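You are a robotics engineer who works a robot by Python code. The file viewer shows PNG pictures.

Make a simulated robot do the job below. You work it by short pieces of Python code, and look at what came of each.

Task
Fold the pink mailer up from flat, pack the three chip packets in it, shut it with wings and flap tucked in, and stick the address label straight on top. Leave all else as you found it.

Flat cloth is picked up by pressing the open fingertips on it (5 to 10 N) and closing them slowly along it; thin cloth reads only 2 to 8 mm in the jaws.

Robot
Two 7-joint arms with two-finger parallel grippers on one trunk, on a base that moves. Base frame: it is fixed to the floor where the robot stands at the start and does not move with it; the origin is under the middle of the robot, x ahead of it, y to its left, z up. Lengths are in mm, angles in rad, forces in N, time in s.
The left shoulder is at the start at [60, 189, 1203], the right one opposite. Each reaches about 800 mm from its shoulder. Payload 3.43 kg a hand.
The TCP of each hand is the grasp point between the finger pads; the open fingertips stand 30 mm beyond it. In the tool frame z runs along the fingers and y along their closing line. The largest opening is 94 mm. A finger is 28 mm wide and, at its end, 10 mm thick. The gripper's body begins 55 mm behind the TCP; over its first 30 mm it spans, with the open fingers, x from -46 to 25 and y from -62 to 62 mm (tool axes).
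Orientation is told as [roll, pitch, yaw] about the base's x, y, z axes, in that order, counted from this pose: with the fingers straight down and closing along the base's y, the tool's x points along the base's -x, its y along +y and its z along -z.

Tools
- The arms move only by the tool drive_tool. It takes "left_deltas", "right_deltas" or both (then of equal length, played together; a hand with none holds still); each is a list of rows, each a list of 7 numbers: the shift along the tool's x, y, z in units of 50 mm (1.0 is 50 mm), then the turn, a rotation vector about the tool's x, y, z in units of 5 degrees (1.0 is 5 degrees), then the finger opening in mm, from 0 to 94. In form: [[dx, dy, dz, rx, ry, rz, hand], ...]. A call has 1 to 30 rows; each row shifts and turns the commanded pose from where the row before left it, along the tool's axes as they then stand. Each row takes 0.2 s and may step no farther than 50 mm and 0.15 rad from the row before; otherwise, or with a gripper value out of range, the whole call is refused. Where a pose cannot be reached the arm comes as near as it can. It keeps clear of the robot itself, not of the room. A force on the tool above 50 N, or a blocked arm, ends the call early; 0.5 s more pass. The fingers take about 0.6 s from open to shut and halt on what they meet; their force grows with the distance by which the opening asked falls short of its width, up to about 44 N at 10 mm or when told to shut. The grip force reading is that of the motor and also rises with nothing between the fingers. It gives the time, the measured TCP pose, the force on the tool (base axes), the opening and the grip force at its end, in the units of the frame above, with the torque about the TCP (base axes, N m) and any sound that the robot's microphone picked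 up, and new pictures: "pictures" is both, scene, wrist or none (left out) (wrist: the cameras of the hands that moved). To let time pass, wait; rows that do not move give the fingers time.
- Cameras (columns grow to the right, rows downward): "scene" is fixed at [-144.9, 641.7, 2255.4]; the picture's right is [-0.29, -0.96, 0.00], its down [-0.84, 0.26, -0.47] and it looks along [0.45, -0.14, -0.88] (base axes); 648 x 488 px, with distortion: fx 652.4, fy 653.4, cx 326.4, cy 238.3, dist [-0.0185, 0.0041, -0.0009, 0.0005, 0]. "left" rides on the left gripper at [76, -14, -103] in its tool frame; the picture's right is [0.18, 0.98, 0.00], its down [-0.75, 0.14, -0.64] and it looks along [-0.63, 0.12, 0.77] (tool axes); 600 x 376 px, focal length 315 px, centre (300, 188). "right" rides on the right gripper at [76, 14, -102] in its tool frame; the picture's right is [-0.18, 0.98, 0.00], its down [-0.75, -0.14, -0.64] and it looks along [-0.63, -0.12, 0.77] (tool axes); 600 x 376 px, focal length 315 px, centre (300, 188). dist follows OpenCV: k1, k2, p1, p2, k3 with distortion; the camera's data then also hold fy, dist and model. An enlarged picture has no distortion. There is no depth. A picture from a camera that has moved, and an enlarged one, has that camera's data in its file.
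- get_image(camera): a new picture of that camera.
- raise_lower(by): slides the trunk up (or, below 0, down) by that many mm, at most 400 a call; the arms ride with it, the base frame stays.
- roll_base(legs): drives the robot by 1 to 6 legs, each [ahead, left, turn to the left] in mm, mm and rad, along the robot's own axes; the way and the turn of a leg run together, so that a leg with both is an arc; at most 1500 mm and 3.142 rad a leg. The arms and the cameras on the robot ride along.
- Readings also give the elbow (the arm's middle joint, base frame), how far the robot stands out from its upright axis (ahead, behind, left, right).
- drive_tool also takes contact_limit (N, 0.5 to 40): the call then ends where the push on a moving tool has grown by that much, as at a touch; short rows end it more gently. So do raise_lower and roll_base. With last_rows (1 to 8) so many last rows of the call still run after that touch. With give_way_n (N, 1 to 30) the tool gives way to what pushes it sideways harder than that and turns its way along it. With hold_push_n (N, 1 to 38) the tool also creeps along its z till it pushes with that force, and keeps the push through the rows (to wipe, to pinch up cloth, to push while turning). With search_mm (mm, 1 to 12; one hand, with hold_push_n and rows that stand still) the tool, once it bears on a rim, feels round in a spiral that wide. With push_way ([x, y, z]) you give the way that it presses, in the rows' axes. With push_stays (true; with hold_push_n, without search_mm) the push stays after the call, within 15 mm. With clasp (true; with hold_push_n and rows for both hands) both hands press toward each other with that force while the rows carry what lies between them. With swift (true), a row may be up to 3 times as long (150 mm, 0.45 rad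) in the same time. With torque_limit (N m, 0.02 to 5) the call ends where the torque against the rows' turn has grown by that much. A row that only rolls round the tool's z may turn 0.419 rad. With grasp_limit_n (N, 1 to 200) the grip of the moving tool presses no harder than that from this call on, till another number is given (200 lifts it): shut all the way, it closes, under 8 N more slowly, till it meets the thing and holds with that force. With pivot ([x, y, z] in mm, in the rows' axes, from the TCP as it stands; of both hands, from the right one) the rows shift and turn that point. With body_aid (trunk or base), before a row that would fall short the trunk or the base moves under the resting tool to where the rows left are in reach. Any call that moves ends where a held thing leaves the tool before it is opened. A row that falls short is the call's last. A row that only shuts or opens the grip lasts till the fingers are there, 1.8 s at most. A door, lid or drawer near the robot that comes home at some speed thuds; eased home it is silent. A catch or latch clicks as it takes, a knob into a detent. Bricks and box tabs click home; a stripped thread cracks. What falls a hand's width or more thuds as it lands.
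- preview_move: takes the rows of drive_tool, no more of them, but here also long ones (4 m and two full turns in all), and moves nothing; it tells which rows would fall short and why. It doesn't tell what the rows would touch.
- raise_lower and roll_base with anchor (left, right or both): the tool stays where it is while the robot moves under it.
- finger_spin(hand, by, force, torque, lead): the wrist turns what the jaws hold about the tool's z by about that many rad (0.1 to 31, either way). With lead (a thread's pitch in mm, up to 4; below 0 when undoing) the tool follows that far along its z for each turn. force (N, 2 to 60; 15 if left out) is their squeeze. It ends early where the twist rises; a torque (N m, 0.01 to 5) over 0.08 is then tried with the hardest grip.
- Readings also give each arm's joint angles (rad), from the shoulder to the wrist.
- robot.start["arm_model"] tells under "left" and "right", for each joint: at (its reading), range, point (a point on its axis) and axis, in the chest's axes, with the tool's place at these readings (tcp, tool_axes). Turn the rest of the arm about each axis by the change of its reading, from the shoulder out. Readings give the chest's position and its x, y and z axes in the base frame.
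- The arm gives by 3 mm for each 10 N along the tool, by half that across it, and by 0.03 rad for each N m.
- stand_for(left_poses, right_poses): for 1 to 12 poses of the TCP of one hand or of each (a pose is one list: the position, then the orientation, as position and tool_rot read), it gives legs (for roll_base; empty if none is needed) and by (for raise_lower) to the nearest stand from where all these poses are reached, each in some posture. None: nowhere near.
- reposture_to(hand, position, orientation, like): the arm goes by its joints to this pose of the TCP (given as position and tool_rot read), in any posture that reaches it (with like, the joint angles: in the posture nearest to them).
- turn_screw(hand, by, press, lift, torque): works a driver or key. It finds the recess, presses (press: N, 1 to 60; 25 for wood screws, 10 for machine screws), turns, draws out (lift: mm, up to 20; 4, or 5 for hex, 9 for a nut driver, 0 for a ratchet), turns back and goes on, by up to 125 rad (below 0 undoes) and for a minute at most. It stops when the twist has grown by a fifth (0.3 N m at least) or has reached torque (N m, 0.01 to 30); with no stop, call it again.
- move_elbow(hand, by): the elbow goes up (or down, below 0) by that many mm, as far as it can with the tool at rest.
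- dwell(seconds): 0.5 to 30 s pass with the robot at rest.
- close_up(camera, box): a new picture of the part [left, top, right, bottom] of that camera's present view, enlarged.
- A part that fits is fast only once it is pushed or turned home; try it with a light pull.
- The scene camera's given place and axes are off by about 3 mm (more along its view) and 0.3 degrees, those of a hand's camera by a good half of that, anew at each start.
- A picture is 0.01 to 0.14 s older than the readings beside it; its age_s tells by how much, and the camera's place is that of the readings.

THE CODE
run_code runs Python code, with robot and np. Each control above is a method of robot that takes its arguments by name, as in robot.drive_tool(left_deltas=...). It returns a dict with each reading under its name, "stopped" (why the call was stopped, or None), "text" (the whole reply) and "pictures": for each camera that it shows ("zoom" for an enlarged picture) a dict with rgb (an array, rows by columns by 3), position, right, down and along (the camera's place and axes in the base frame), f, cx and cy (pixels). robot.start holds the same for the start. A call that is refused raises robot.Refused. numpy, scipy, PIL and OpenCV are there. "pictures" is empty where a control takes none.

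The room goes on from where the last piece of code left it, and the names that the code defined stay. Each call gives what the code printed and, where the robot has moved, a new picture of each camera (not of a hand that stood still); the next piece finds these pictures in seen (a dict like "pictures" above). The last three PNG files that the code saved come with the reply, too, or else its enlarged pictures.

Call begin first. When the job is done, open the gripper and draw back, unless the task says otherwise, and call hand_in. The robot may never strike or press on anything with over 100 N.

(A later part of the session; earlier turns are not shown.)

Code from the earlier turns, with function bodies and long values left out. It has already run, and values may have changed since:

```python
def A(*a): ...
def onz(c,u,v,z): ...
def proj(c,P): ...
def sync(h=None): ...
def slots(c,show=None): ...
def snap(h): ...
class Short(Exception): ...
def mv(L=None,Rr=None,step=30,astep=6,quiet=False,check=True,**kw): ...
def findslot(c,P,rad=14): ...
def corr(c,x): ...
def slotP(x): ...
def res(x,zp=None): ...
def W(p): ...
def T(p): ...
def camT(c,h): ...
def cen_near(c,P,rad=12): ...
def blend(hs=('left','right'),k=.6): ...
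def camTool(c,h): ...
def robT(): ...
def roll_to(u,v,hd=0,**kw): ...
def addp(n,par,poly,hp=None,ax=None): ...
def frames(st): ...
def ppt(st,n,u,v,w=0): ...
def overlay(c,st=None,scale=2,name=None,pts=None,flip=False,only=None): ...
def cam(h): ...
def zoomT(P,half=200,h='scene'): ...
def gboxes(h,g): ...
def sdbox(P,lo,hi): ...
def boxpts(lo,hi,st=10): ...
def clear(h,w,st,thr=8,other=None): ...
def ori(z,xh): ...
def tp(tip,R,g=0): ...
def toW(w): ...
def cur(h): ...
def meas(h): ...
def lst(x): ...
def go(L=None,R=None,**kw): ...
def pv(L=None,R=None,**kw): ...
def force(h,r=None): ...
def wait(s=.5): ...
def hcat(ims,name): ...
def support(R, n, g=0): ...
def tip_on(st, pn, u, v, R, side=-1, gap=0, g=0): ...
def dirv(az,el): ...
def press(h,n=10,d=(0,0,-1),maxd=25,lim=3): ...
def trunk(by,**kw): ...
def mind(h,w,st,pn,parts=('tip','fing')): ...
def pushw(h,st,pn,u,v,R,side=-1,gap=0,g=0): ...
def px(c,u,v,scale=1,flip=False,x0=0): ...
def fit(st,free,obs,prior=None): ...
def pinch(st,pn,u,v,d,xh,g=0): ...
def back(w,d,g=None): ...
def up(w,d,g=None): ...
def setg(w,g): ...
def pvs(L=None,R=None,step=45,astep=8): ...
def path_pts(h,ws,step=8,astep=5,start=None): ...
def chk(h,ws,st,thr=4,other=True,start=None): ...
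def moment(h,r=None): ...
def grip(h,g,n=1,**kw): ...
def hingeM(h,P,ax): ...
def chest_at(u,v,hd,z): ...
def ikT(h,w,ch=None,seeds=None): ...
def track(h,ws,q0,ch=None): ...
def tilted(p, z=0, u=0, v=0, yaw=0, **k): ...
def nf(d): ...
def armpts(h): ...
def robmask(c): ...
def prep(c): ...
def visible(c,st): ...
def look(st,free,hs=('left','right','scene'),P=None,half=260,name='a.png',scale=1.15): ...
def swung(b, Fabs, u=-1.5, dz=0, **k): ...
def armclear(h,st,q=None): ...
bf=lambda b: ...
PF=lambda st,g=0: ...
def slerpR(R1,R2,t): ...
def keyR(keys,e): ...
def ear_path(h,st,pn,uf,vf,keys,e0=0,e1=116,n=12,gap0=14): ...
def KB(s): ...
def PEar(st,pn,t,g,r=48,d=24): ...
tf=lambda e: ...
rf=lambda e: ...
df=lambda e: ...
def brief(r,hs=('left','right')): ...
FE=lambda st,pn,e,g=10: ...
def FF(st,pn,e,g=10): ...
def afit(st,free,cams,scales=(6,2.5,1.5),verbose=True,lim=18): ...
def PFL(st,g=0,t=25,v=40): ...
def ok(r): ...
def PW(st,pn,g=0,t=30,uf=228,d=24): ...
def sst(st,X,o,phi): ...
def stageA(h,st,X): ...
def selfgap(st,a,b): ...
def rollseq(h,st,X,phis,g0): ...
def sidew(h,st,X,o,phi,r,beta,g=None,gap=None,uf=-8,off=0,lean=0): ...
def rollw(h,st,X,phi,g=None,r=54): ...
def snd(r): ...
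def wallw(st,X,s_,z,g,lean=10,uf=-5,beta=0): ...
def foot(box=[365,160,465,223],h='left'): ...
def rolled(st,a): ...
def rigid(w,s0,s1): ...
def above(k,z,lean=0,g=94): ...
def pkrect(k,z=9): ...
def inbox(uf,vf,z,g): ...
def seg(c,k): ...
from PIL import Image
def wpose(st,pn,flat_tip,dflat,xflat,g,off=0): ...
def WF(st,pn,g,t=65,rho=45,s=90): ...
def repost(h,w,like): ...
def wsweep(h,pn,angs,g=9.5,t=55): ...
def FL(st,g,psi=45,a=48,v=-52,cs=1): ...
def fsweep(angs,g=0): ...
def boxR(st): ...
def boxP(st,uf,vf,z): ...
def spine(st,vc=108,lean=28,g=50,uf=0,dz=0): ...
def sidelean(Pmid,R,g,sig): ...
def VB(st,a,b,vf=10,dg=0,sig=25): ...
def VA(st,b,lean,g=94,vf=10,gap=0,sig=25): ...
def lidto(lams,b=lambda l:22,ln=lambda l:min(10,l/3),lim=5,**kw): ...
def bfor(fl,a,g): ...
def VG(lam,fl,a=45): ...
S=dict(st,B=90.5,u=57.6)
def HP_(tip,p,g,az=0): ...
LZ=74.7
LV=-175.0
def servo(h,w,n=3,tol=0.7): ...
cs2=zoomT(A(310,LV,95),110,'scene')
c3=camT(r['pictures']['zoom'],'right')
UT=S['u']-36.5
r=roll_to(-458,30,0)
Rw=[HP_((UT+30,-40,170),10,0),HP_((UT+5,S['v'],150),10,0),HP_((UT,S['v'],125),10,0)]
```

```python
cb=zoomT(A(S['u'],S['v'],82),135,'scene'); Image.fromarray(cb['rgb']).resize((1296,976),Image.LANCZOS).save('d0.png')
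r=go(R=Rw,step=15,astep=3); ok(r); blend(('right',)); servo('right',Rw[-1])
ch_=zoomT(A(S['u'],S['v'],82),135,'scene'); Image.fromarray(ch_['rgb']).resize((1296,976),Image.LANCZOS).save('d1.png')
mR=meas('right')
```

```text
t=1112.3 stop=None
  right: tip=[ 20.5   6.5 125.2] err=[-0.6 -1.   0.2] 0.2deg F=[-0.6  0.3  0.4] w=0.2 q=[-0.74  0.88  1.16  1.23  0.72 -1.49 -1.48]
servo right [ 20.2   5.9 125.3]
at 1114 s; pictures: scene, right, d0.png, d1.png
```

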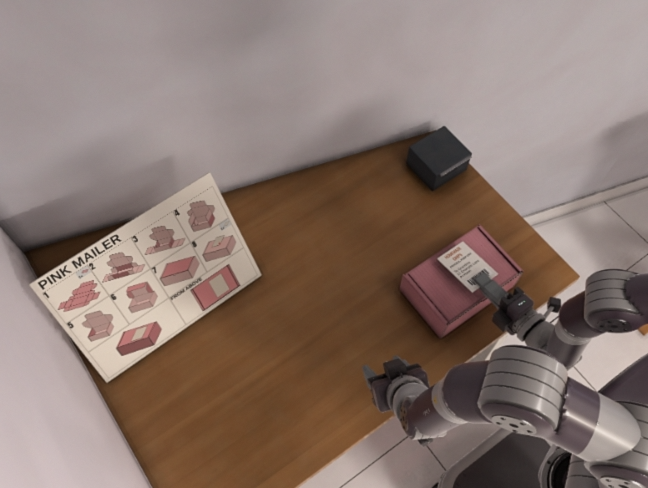

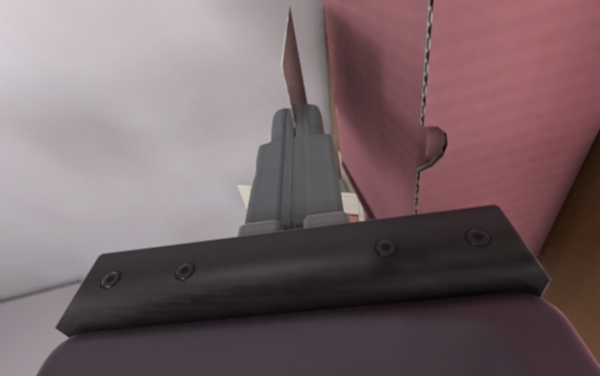

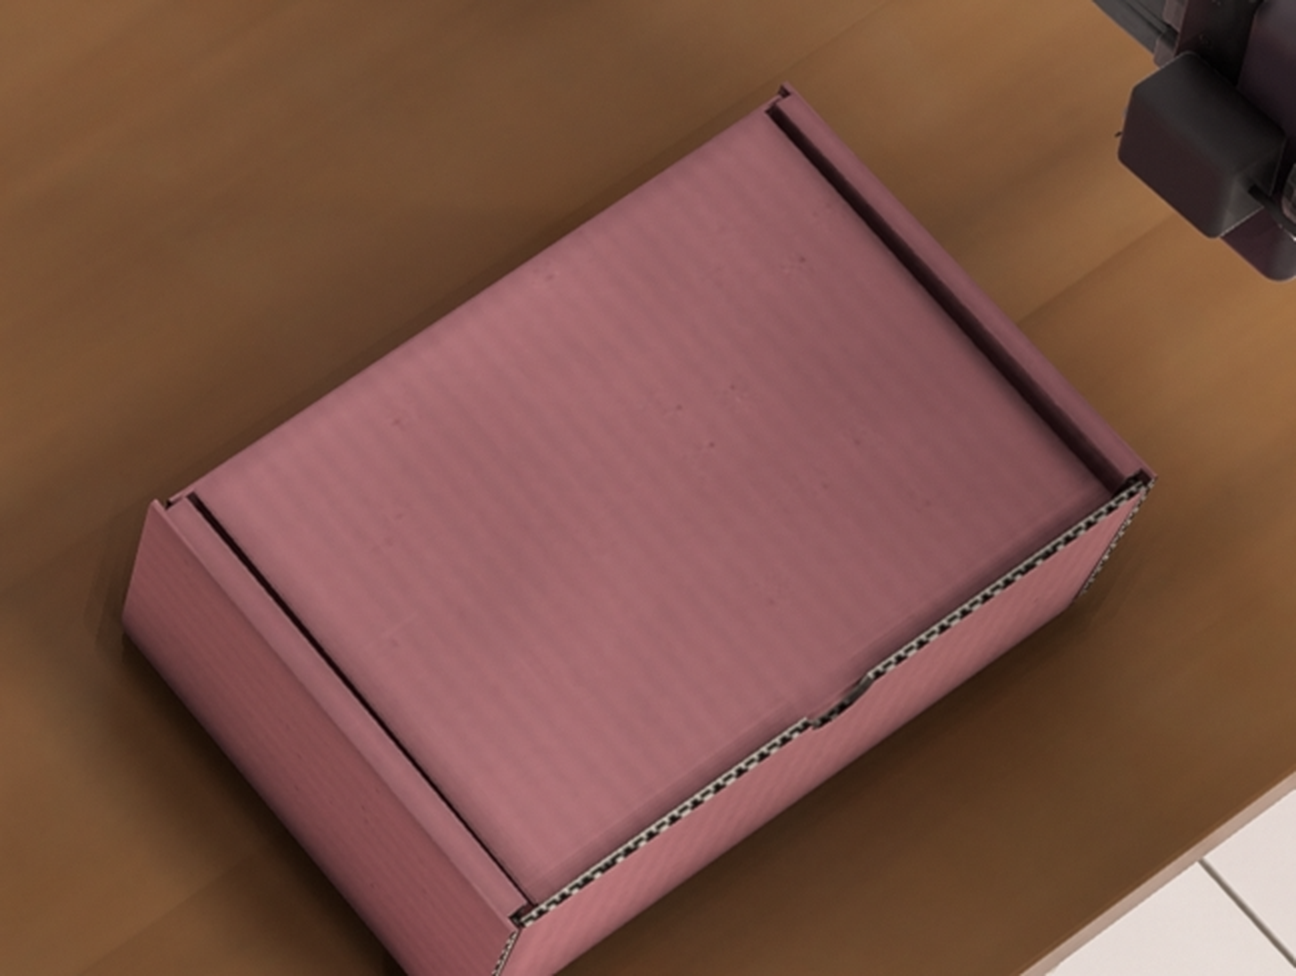

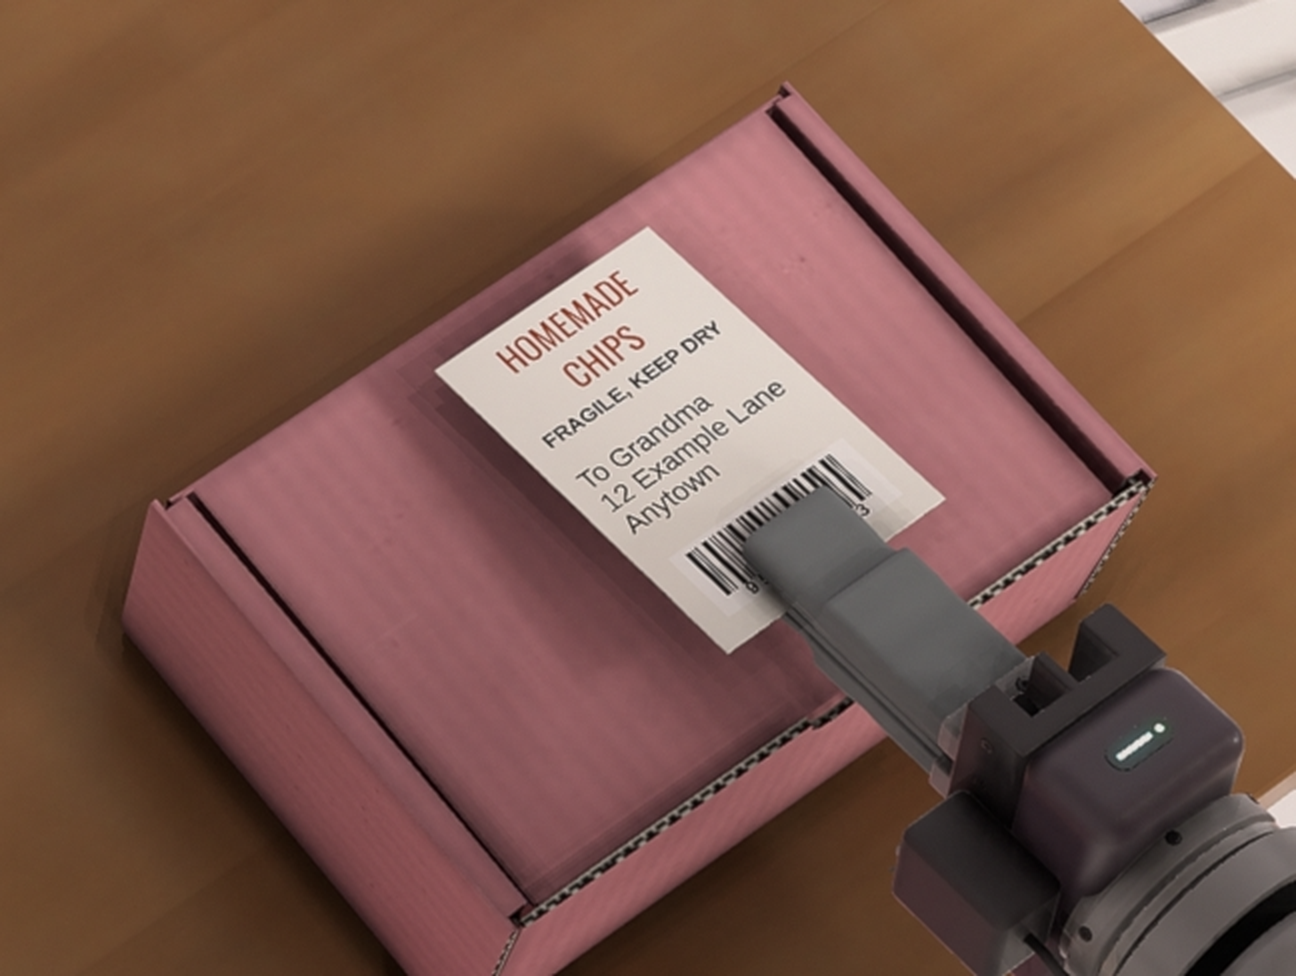

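```python
def onplane(c,u,v,P0,n):
    a=onz(c,u,v,0); b=onz(c,u,v,200); d=b-a; return a+d*((P0-a)@n)/(d@n)
def rectpose(fl,fr,nr,nl):
    C=(fl+fr+nr+nl)/4; du=(fl-nl)+(fr-nr); dv=(fl-fr)+(nl-nr)
    return np.round(C,1), 'yaw',round(np.degrees(np.arctan2(du[1],du[0])),2), round(np.degrees(np.arctan2(-dv[0],dv[1])),2), 'size',round(np.linalg.norm(du)/2,1), round(np.linalg.norm(dv)/2,1)
bc=[onz(cb,(u+.5)/2-.5,(v+.5)/2-.5,83.5) for u,v in ((156,499),(788,82),(1157,474),(520,927))]
print(np.round(bc,1)); print('box',rectpose(*bc))
lc=[onz(cb,(u+.5)/2-.5,(v+.5)/2-.5,80) for u,v in ((197,492),(765,110),(1113,497),(537,903))]
print(np.round(lc,1)); print('lid',rectpose(*lc))
tipR=mR[0]+30*mR[1][:,2]
la=[onplane(ch_,(u+.5)/2-.5,(v+.5)/2-.5,tipR,mR[1][:,1]) for u,v in ((435,371),(648,226),(945,498),(727,654))]
print(np.round(la,1)); print('label',rectpose(*la)); print(tipR, np.degrees(np.arctan2(mR[1][1,2],mR[1][0,2])),np.round(mR[1],3))
print(np.round([(p-tipR)@mR[1] for p in la],1))
cr=cam('right')
print([np.round(proj(cr,p),1) for p in la])
r=robot.close_up(camera='right',box=[230,0,460,175]); c3=camT(r['pictures']['zoom'],'right')
im=np.array(Image.fromarray(c3['rgb']).resize((1200,752),Image.LANCZOS))
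import cv2
for p in la+lc+[boxP(S,uf,0,z) for uf in (74,-70) for z in (80,)]:
    x,y=(proj(c3,p)[0]+.5)*2-.5; cv2.circle(im,(int(round(x)),int(round(y))),4,(0,255,255),1)
Image.fromarray(im).save('d2.png')
```

```text
[[ 133.8  119.    83.5]
 [ 132.  -107.9   83.5]
 [ -18.  -107.4   83.5]
 [ -17.3  118.8   83.5]]
box (array([57.6,  5.6, 83.5]), 'yaw', np.float64(-0.05), np.float64(-0.31), 'size', np.float64(150.5), np.float64(226.5))
[[130.  107.3  80. ]
 [130.  -98.4  80. ]
 [-15.4 -94.8  80. ]
 [-14.1 109.5  80. ]]
lid (array([57.6,  5.9, 80. ]), 'yaw', np.float64(-1.16), np.float64(-0.18), 'size', np.float64(144.8), np.float64(205.0))
[[112.1  43.8 109.1]
 [112.4 -32.2 109.2]
 [  0.3 -32.3 128.9]
 [ -0.   43.9 128.8]]
label (array([ 56.2,   5.8, 119. ]), 'yaw', np.float64(-0.01), np.float64(0.24), 'size', np.float64(113.8), np.float64(76.1))
[ 20.184   5.856 125.312] 0.12551996992463935 [[ 0.002 -0.173  0.985]
 [-1.    -0.001  0.002]
 [ 0.001 -0.985 -0.173]]
[[-37.7  -0.   93.4]
 [ 38.3  -0.   93.5]
 [ 38.1  -0.  -20.3]
 [-38.1   0.  -20.4]]
[array([[307.2, 112.2]]), array([[287.1,   4.1]]), array([[277.2,  65.2]]), array([[311.2, 214.1]])]
at 1114 s; pictures: d2.png
```

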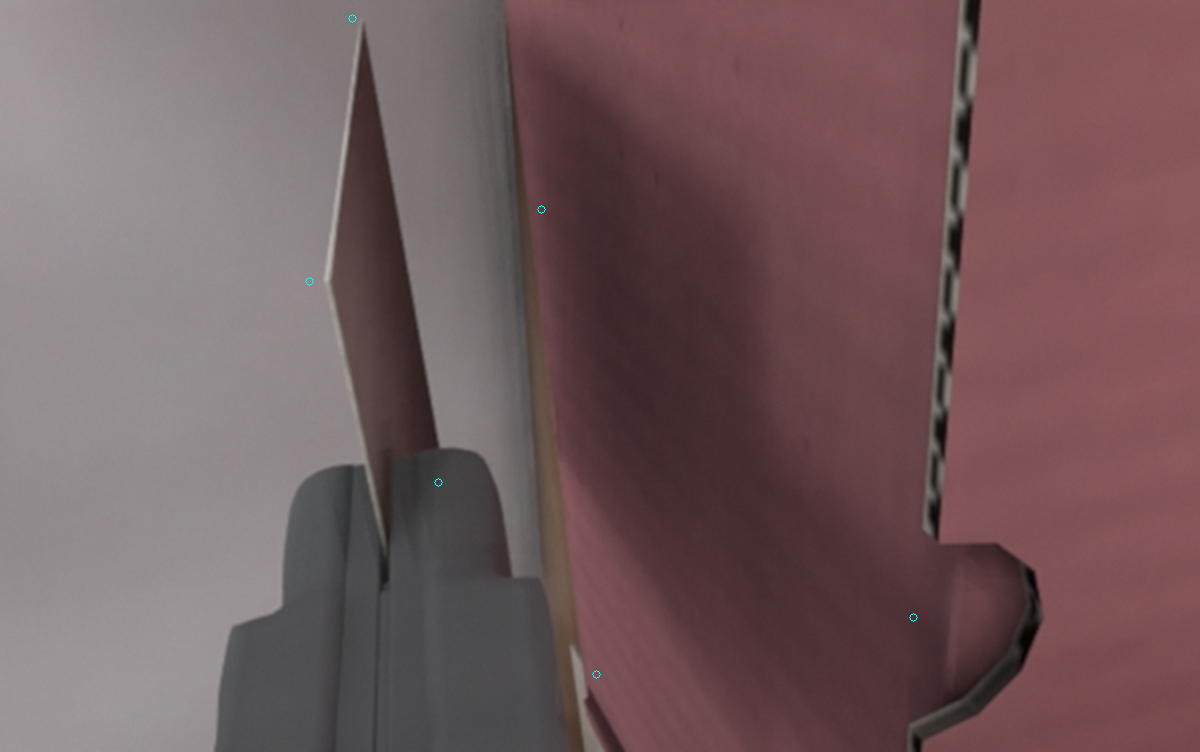

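```python
S.update(u=57.8,v=6.0,yaw=-0.2,lid=90.6)
def PINL(u,v,z,lean=16,g=30):
    a=np.radians(lean); zt=A(np.sin(a),0,-np.cos(a)); x=A(-np.cos(a),0,-np.sin(a))
    return tp(A(u,v,z)-x*14,ori(zt,x),g)
PP=8.5
wR=HP_((116.3-93.5*np.cos(np.radians(PP)),5.8,84.5+93.5*np.sin(np.radians(PP))),PP,0,az=-0.3)
print(wR[0]+30*wR[1][:,2], clear('right',setg(wR,6),S,thr=10))
for ln in (12,16,20):
    w=PINL(108,5.8,84.5,ln); so=ikT('left',w)
    print(ln,clear('left',w,S,thr=40,other=wR),[np.round(q,2) for q in so if q[5]<0][:2])
Lw=[tp((50,250,220),ori(dirv(-15,55),(-1,0.2,0)),30),PINL(110,100,190,24),PINL(112,5.8,150,18)]
print(pvs(L=Lw+[PINL(108,5.8,84.5,18)]),chk('left',Lw,S,thr=20))
```

```text
[23.827  5.8   98.32 ] {'fing+:F': 4.3, 'tip+:lid': 3.7, 'fing+:lid': 4.8, 'tip+:flap': 9.9, 'fing+:flap': 5.3}
12 {'tip+:B': 5.3, 'fing+:B': 35.3, 'tip-:B': 5.2, 'fing-:B': 35.2, 'tip+:lid': 1.1, 'fing+:lid': 30.4, 'tip-:lid': 1.1, 'fing-:lid': 30.4} []
16 {'tip+:B': 6.8, 'fing+:B': 36.8, 'tip-:B': 6.8, 'fing-:B': 36.8, 'tip+:lid': 1.1, 'fing+:lid': 29.9, 'tip-:lid': 1.1, 'fing-:lid': 29.9, 'cam:OTHER_body': 44.7} [array([-0.43,  1.36, -0.25,  1.41,  2.83, -0.39, -2.44]), array([-0.43,  1.35, -0.24,  1.4 ,  2.83, -0.39, -2.44])]
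20 {'tip+:B': 8.3, 'fing+:B': 38.3, 'tip-:B': 8.3, 'fing-:B': 38.2, 'tip+:lid': 1.1, 'fing+:lid': 29.5, 'tip-:lid': 1.1, 'fing-:lid': 29.4, 'cam:OTHER_fing-': 48.4, 'cam:OTHER_body': 35.5} [array([-0.44,  1.33, -0.24,  1.48,  2.6 , -0.29, -2.19]), array([-0.44,  1.32, -0.23,  1.48,  2.6 , -0.29, -2.19])]
ok {}
at 1114 s; pictures: scene
```

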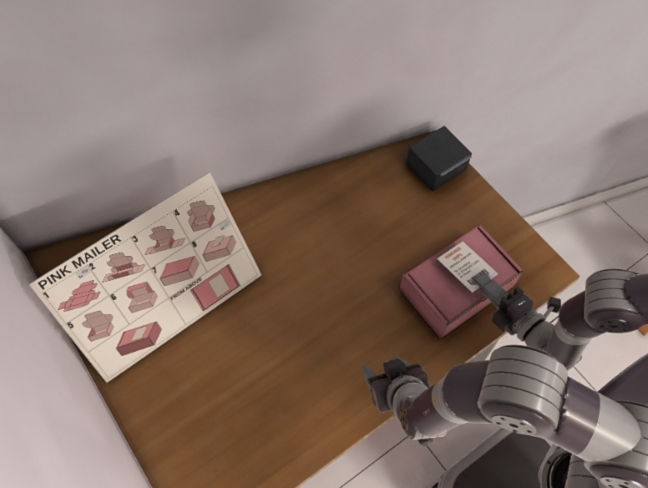

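```python
r=go(L=Lw,step=22,astep=4); ok(r); blend(('left',))
w=up(wR,5)
r=go(R=[w],step=4,astep=2,contact_limit=3); ok(r); blend(('right',)); servo('right',w)
r=robot.close_up(camera='right',box=[230,0,430,150]); c3=camT(r['pictures']['zoom'],'right')
Image.fromarray(c3['rgb']).resize((1200,752),Image.LANCZOS).save('d2.png')
cl=cam('left'); Image.fromarray(cl['rgb']).resize((1200,752),Image.LANCZOS).save('d1.png')
mR=meas('right'); tipR=mR[0]+30*mR[1][:,2]
LT=[A(-38,0,93.5),A(38,0,93.5),A(38,0,-20.3),A(-38,0,-20.3)]
la=[tipR+mR[1]@p for p in LT]; print(np.round(la,1)); print([np.round(proj(cl,p)[0]*2) for p in la])
```

```text
t=1118.3 stop=None
  left: tip=[122.2   5.  155.3] err=[-3.2 -0.9  0.9] 0.2deg F=[0.5 0.7 1. ] w=30.3 q=[-0.44  0.91  0.31  1.2  -0.32  0.46  0.71]
t=1120.5 stop=None
  right: tip=[ 22.3   4.2 103.8] err=[-1.5 -1.5  0.3] 0.4deg F=[ 0.7  0.6 -0.4] w=0.2 q=[-0.74  1.    1.13  1.13  0.74 -1.52 -1.49]
servo right [ 25.    5.9 103.1]
[[117.9  43.   89.7]
 [117.1 -33.   89.7]
 [  4.5 -31.9 106. ]
 [  5.2  44.1 106. ]]
[array([746., 108.]), array([484.,  54.]), array([ 493., -803.]), array([1085., -576.])]
at 1122 s; pictures: scene, right, left, d2.png, d1.png
```

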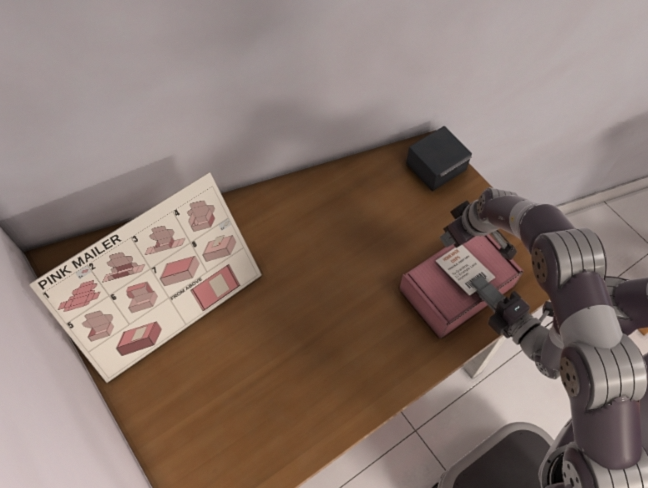

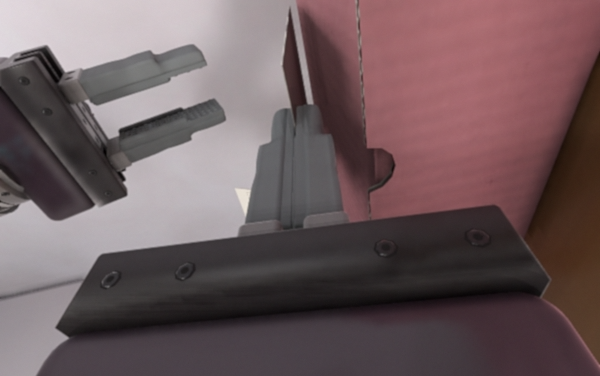

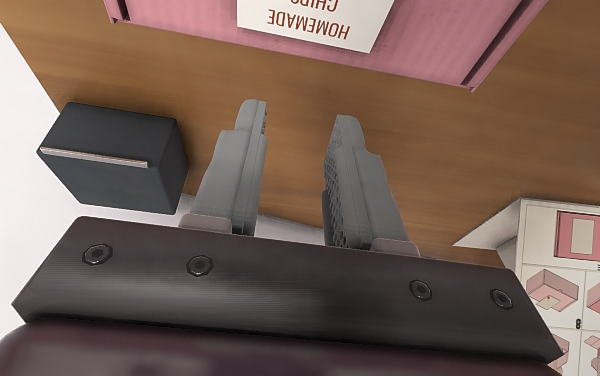

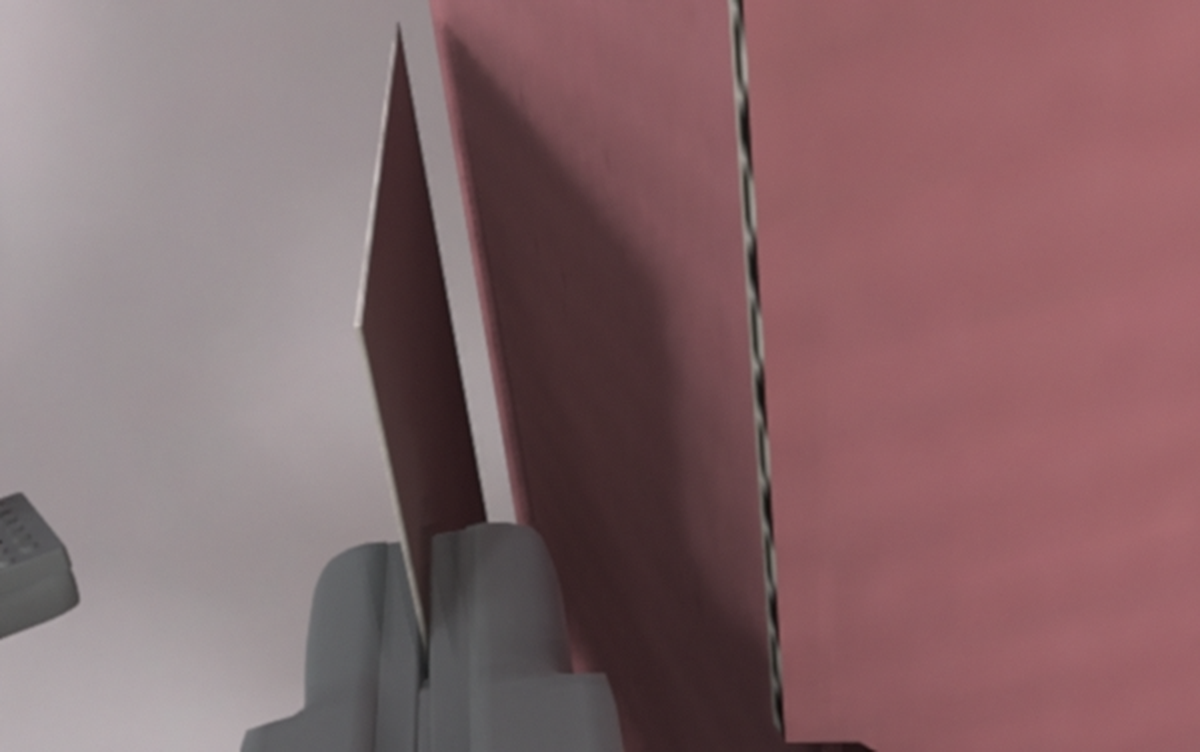

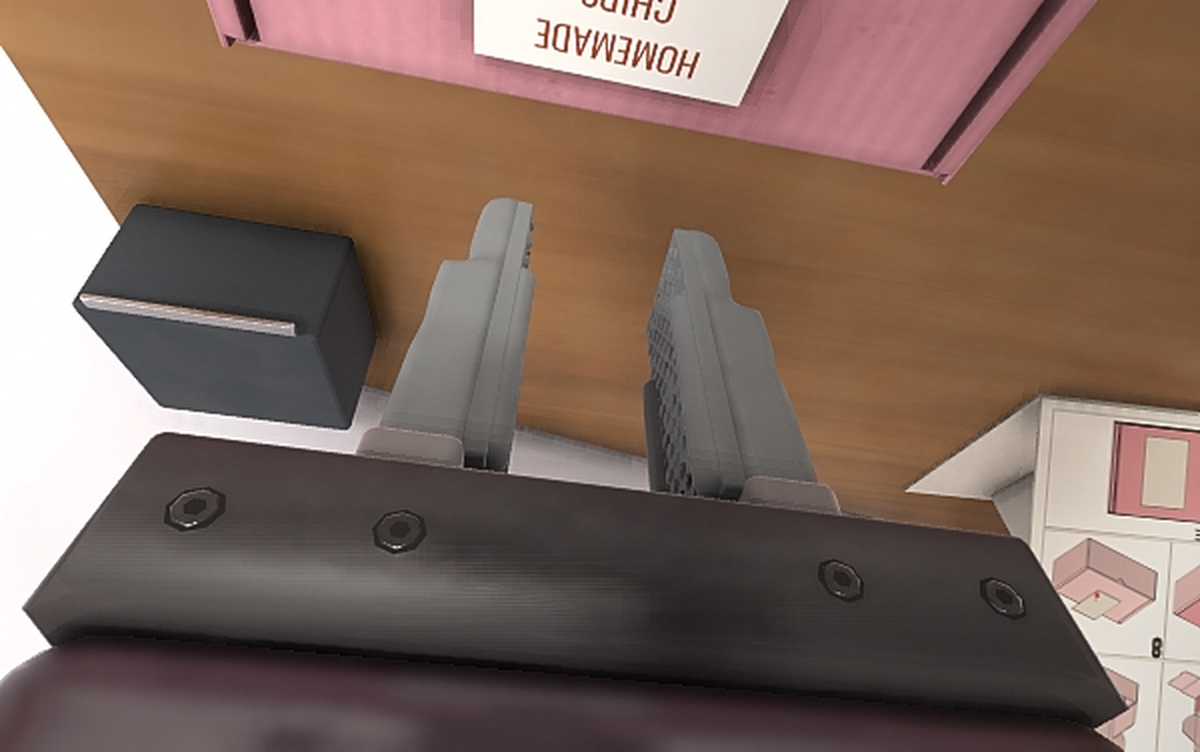

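```python
h2_=lambda u,v:((u+.5)/2-.5,(v+.5)/2-.5)
a=[onz(cl,*h2_(u,v),88.5) for u,v in ((739,106),(474,53))]; b=[onz(cl,*h2_(u,v),83.5) for u,v in ((946,184),(222,46))]
for nm,(p,q) in (('label',a),('box',b)): print(nm,np.round(p,1),np.round(q,1),'mid',np.round((p+q)/2,1),'yaw',np.degrees(np.arctan2(-(p-q)[0],(p-q)[1])))
ch_=zoomT(A(57.3,7.4,82),135,'scene'); Image.fromarray(ch_['rgb']).resize((1296,976),Image.LANCZOS).save('d1.png')
```

```text
label [118.2  41.   88.5] [118.  -36.1  88.5] mid [118.1   2.4  88.5] yaw -0.13422833954918872
box [134.4 119.7  83.5] [ 134.2 -109.3   83.5] mid [134.3   5.2  83.5] yaw -0.03968555145997609
at 1122 s; pictures: d1.png
```

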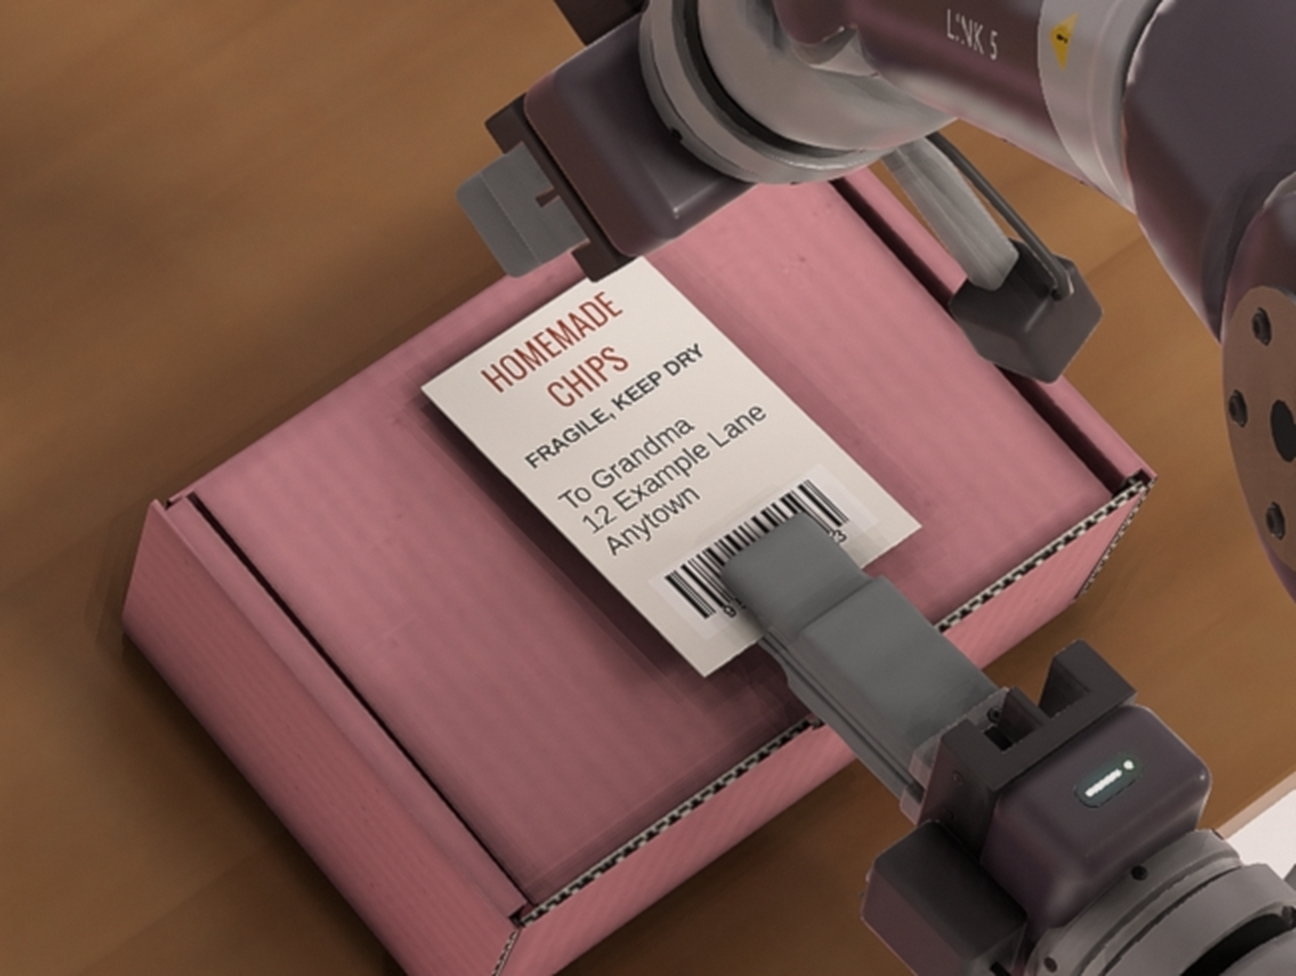

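```python
def shift(h,d,n=2,**kw):
    c=cur(h); return go(**{h[0].upper():[(c[0]+A(*d),c[1],c[2])]*n},**kw)
r=shift('right',(0,2.6,-2.5),quiet=True); m=meas('right'); print(m[0]+30*m[1][:,2],force('right'))
r=shift('right',(0,0,-2.3),contact_limit=2.5); print(snd(r))
r=robot.close_up(camera='right',box=[230,0,430,150]); c3=camT(r['pictures']['zoom'],'right')
Image.fromarray(c3['rgb']).resize((1200,752),Image.LANCZOS).save('d2.png')
cl=cam('left'); Image.fromarray(cl['rgb']).resize((1200,752),Image.LANCZOS).save('d1.png')
```

```text
[ 24.818   8.862 100.16 ] [ 0.097 -0.98  -0.5  ]
t=1123.4 stop=None
  right: tip=[23.2  8.  97.3] err=[-0.8 -0.2 -0.9] 0.4deg F=[-0.7 -0.5  0.9] w=0.2 q=[-0.75  1.03  1.11  1.11  0.75 -1.51 -1.5 ]
[]
at 1123 s; pictures: scene, right, d2.png, d1.png
```

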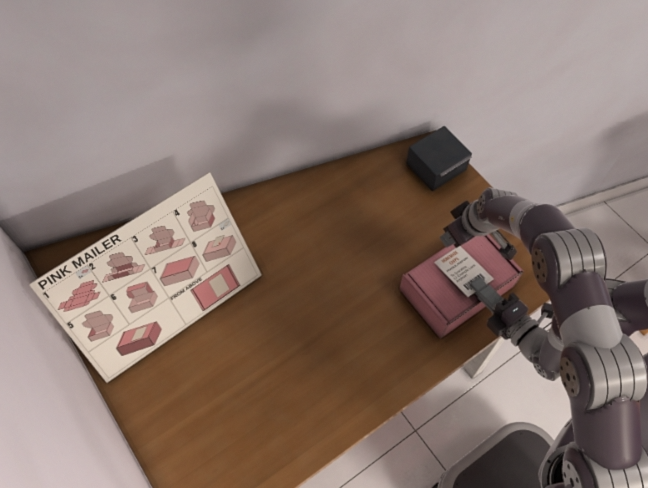

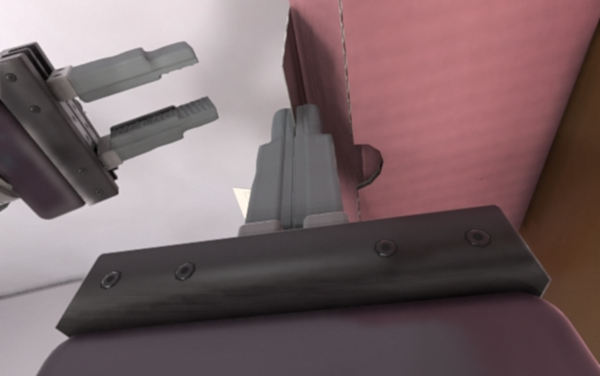

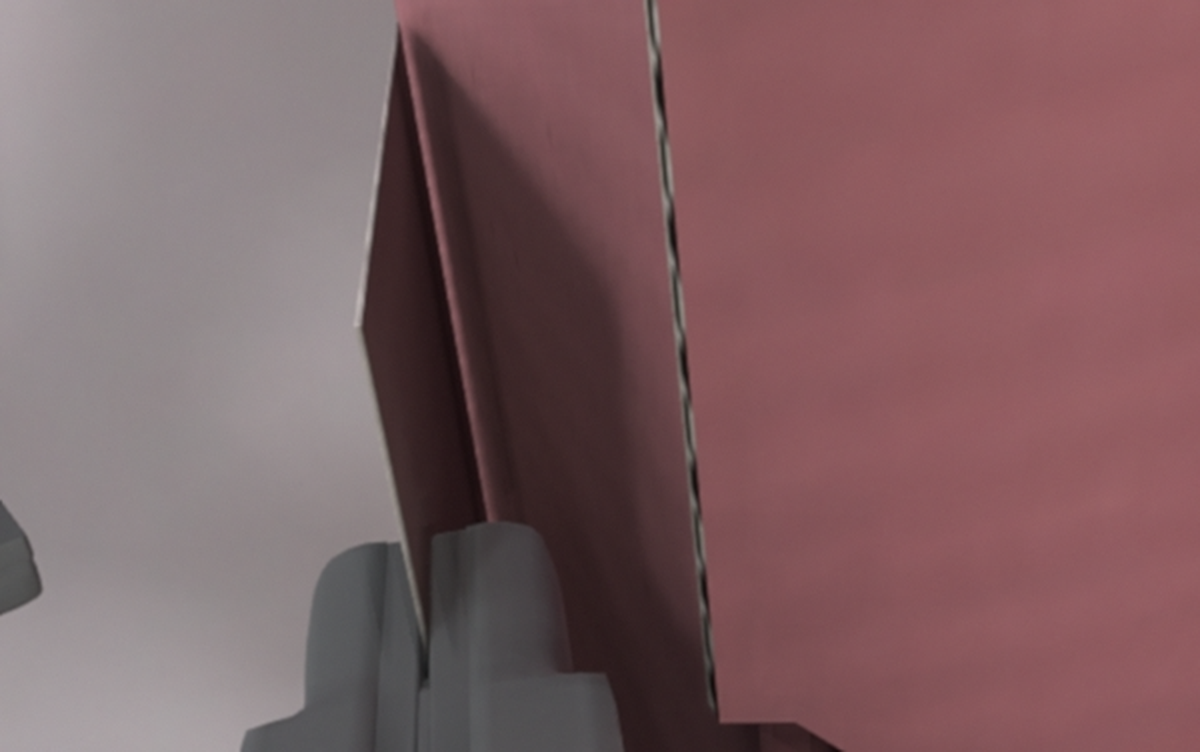

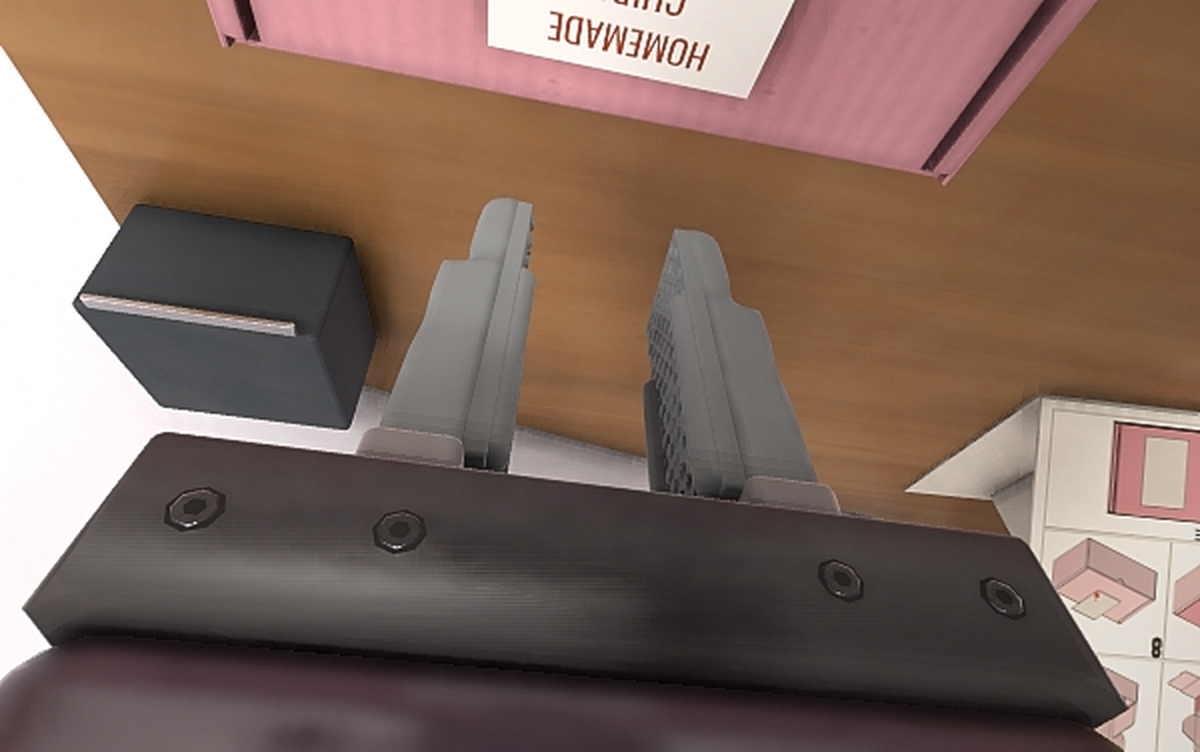

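```python
a=[onz(cl,*h2_(u,v),83.5) for u,v in ((748,98),(488,45))]; print(np.round(a,1),np.round((a[0]+a[1])/2,1))
r=go(L=[PINL(108,5.5,96,18)],step=10,contact_limit=3); ok(r); blend(('left',)); servo('left',PINL(108,5.5,92,18))
r=go(L=[PINL(108,5.5,81.5,18)],step=1.5,contact_limit=2)
m=meas('left'); print('edge',m[0]+30*m[1][:,2]+14*m[1][:,0],force('left'),force('right'),snd(r))
cl=cam('left'); Image.fromarray(cl['rgb']).resize((1200,752),Image.LANCZOS).save('d1.png')
r=robot.close_up(camera='right',box=[200,0,430,150]); c3=camT(r['pictures']['zoom'],'right')
Image.fromarray(c3['rgb']).save('d2.png')
```

```text
[[118.2  44.3  83.5]
 [117.9 -32.9  83.5]] [118.    5.7  83.5]
t=1126.0 stop=None
  left: tip=[121.2   7.1 100. ] err=[-0.2  1.5 -0.4] 0.2deg F=[ 0.2 -0.3  0.6] w=30.3 q=[-0.44  1.02  0.34  1.13 -0.38  0.38  0.77]
servo left [120.9   5.1  96.9]
t=1129.5 stop=stopped in row 7 (left hand): the force on the tool changed by as much as was asked; the commanded pose now lies on the row's line, as far along as the tool got
  left: tip=[120.3   5.1  89.9] err=[-0.9 -0.3  4.1] 0.3deg F=[-0.8 -0.5  0.1] w=30.3 q=[-0.44  1.06  0.34  1.11 -0.36  0.38  0.76]
edge [106.971   5.078  85.659] [-0.79  -0.476  0.1  ] [ 0.316  0.317 -0.1  ] ["stopped in row 7 (left hand): the force on the tool changed by as much as was asked; the commanded pose now lies on the row's line, as far along as the tool got"]
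at 1130 s; pictures: scene, left, d1.png, d2.png
```

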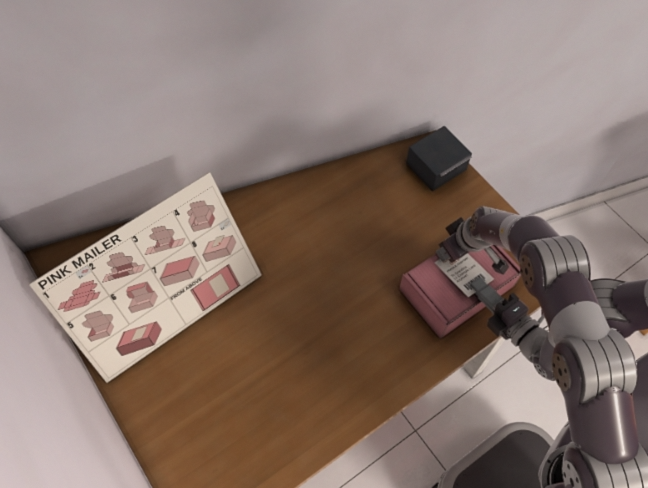

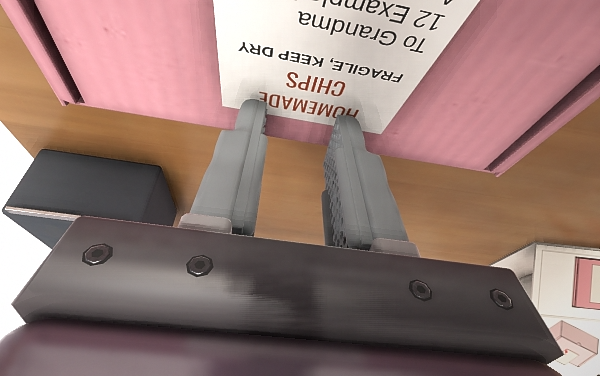

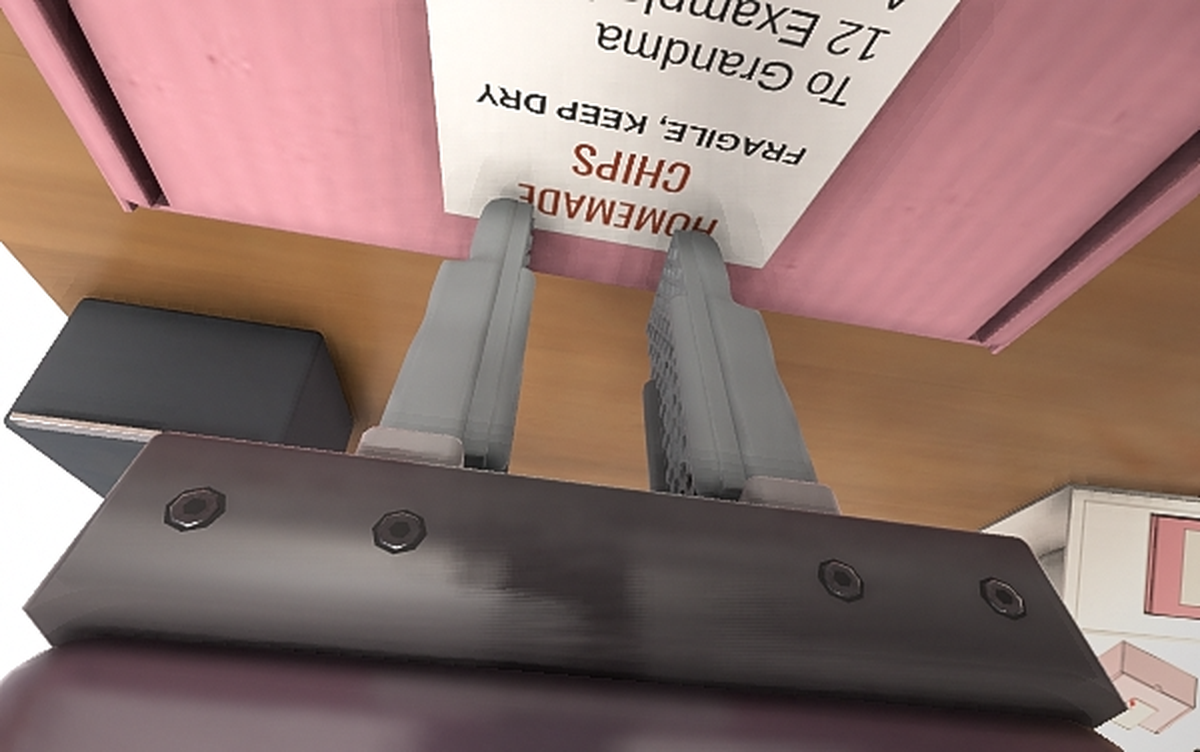

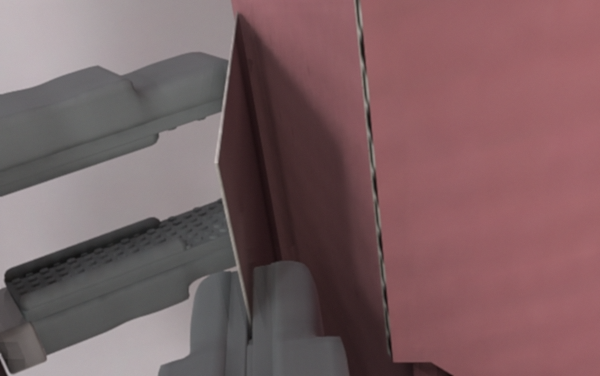

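```python
for i in range(8):
    r=shift('left',(0,0,-0.7),n=3,quiet=True); F=force('left'); m=meas('left')
    print(i,F,force('right'),np.round(m[0]+30*m[1][:,2]+14*m[1][:,0],1),snd(r))
    if F[2]>3: break
r=shift('right',(0,0,1.0),quiet=True)
r=grip('right',5,3); print(force('right'),force('left'),snd(r))
cl=cam('left'); Image.fromarray(cl['rgb']).save('d1.png')
r=robot.close_up(camera='right',box=[200,0,430,150]); c3=camT(r['pictures']['zoom'],'right')
Image.fromarray(c3['rgb']).save('d2.png')
```

```text
0 [ 0.032 -0.411  0.76 ] [ 0.006  0.145 -0.43 ] [106.9   5.1  85.8] []
1 [-0.023  0.503  1.87 ] [ 0.209 -0.101 -1.08 ] [107.8   4.3  85.7] []
2 [0.719 1.026 2.17 ] [ 0.004 -0.465 -1.13 ] [107.6   4.2  85.6] []
3 [0.774 0.587 4.8  ] [-0.284 -0.57  -1.16 ] [107.7   4.1  85.5] []
t=1133.8 stop=None
  right: tip=[23.9  8.4 98.1] err=[-0.   0.2 -0.8] 0.4deg F=[-0.8  0.2 -0.4] w=3.7 q=[-0.75  1.02  1.12  1.12  0.75 -1.5  -1.5 ]
[-0.766  0.169 -0.42 ] [0.457 0.586 4.9  ] []
at 1134 s; pictures: scene, right, d1.png, d2.png
```

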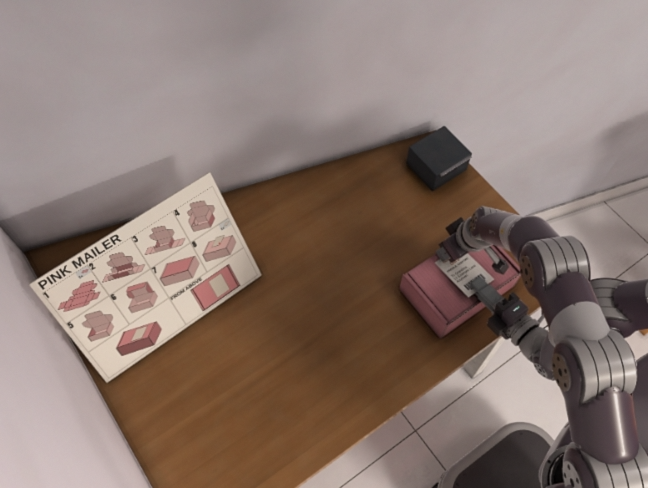

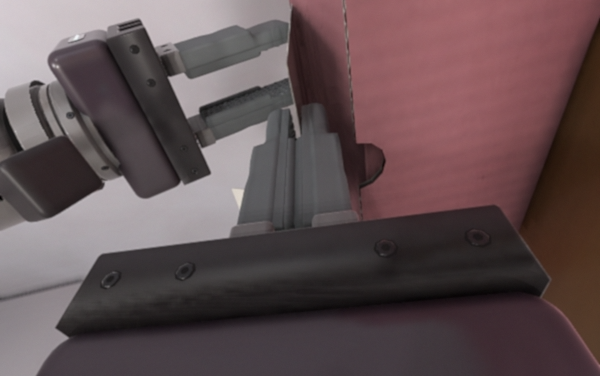

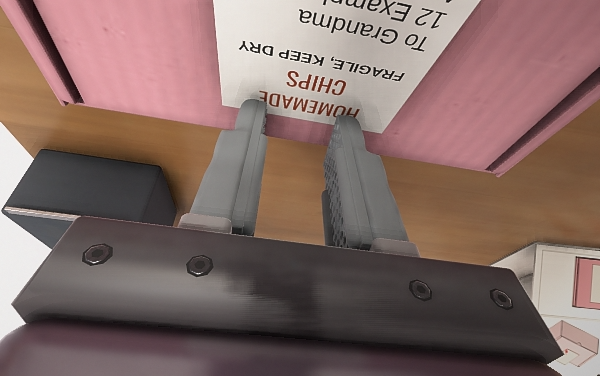

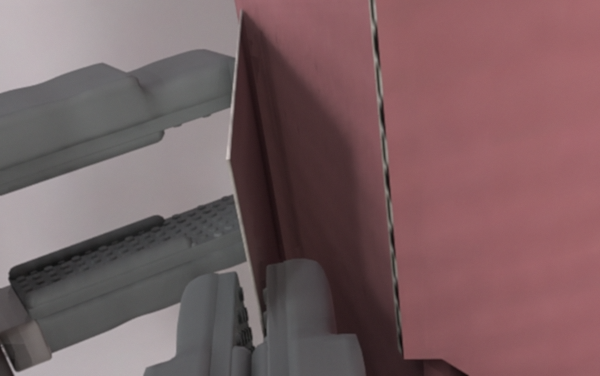

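```python
for d in ((-7,0,0.6),(-7,0,0.6),(-7,0,0.4),(-8,0,0.5)):
    c=cur('right'); r=go(R=[(c[0]+A(*d),c[1],5)],step=2.5,contact_limit=4,quiet=True); m=meas('right')
    print(np.round(m[0]+30*m[1][:,2],1),force('right'),force('left'),r['stopped'],snd(r))
    if r['stopped']: break
cl=cam('left'); Image.fromarray(cl['rgb']).save('d1.png')
r=robot.close_up(camera='right',box=[200,0,430,150]); c3=camT(r['pictures']['zoom'],'right')
Image.fromarray(c3['rgb']).save('d2.png')
ch_=zoomT(A(57.3,7.4,82),135,'scene'); Image.fromarray(ch_['rgb']).save('d0.png')
```

```text
[ 15.7  10.  100.3] [-0.538 -0.033 -0.4  ] [0.187 1.518 4.3  ] None []
[ 8.1  9.8 98.8] [-0.221 -0.032  0.1  ] [-0.663 -0.412  5.2  ] None []
[  3.8   8.2 101. ] [-0.094 -0.285  0.5  ] [ 0.159 -0.474  1.2  ] None []
[ -5.2   8.9 102.2] [ 0.852  0.982 -0.8  ] [-0.729  0.663  1.3  ] None []
at 1138 s; pictures: scene, right, d1.png, d2.png, d0.png
```

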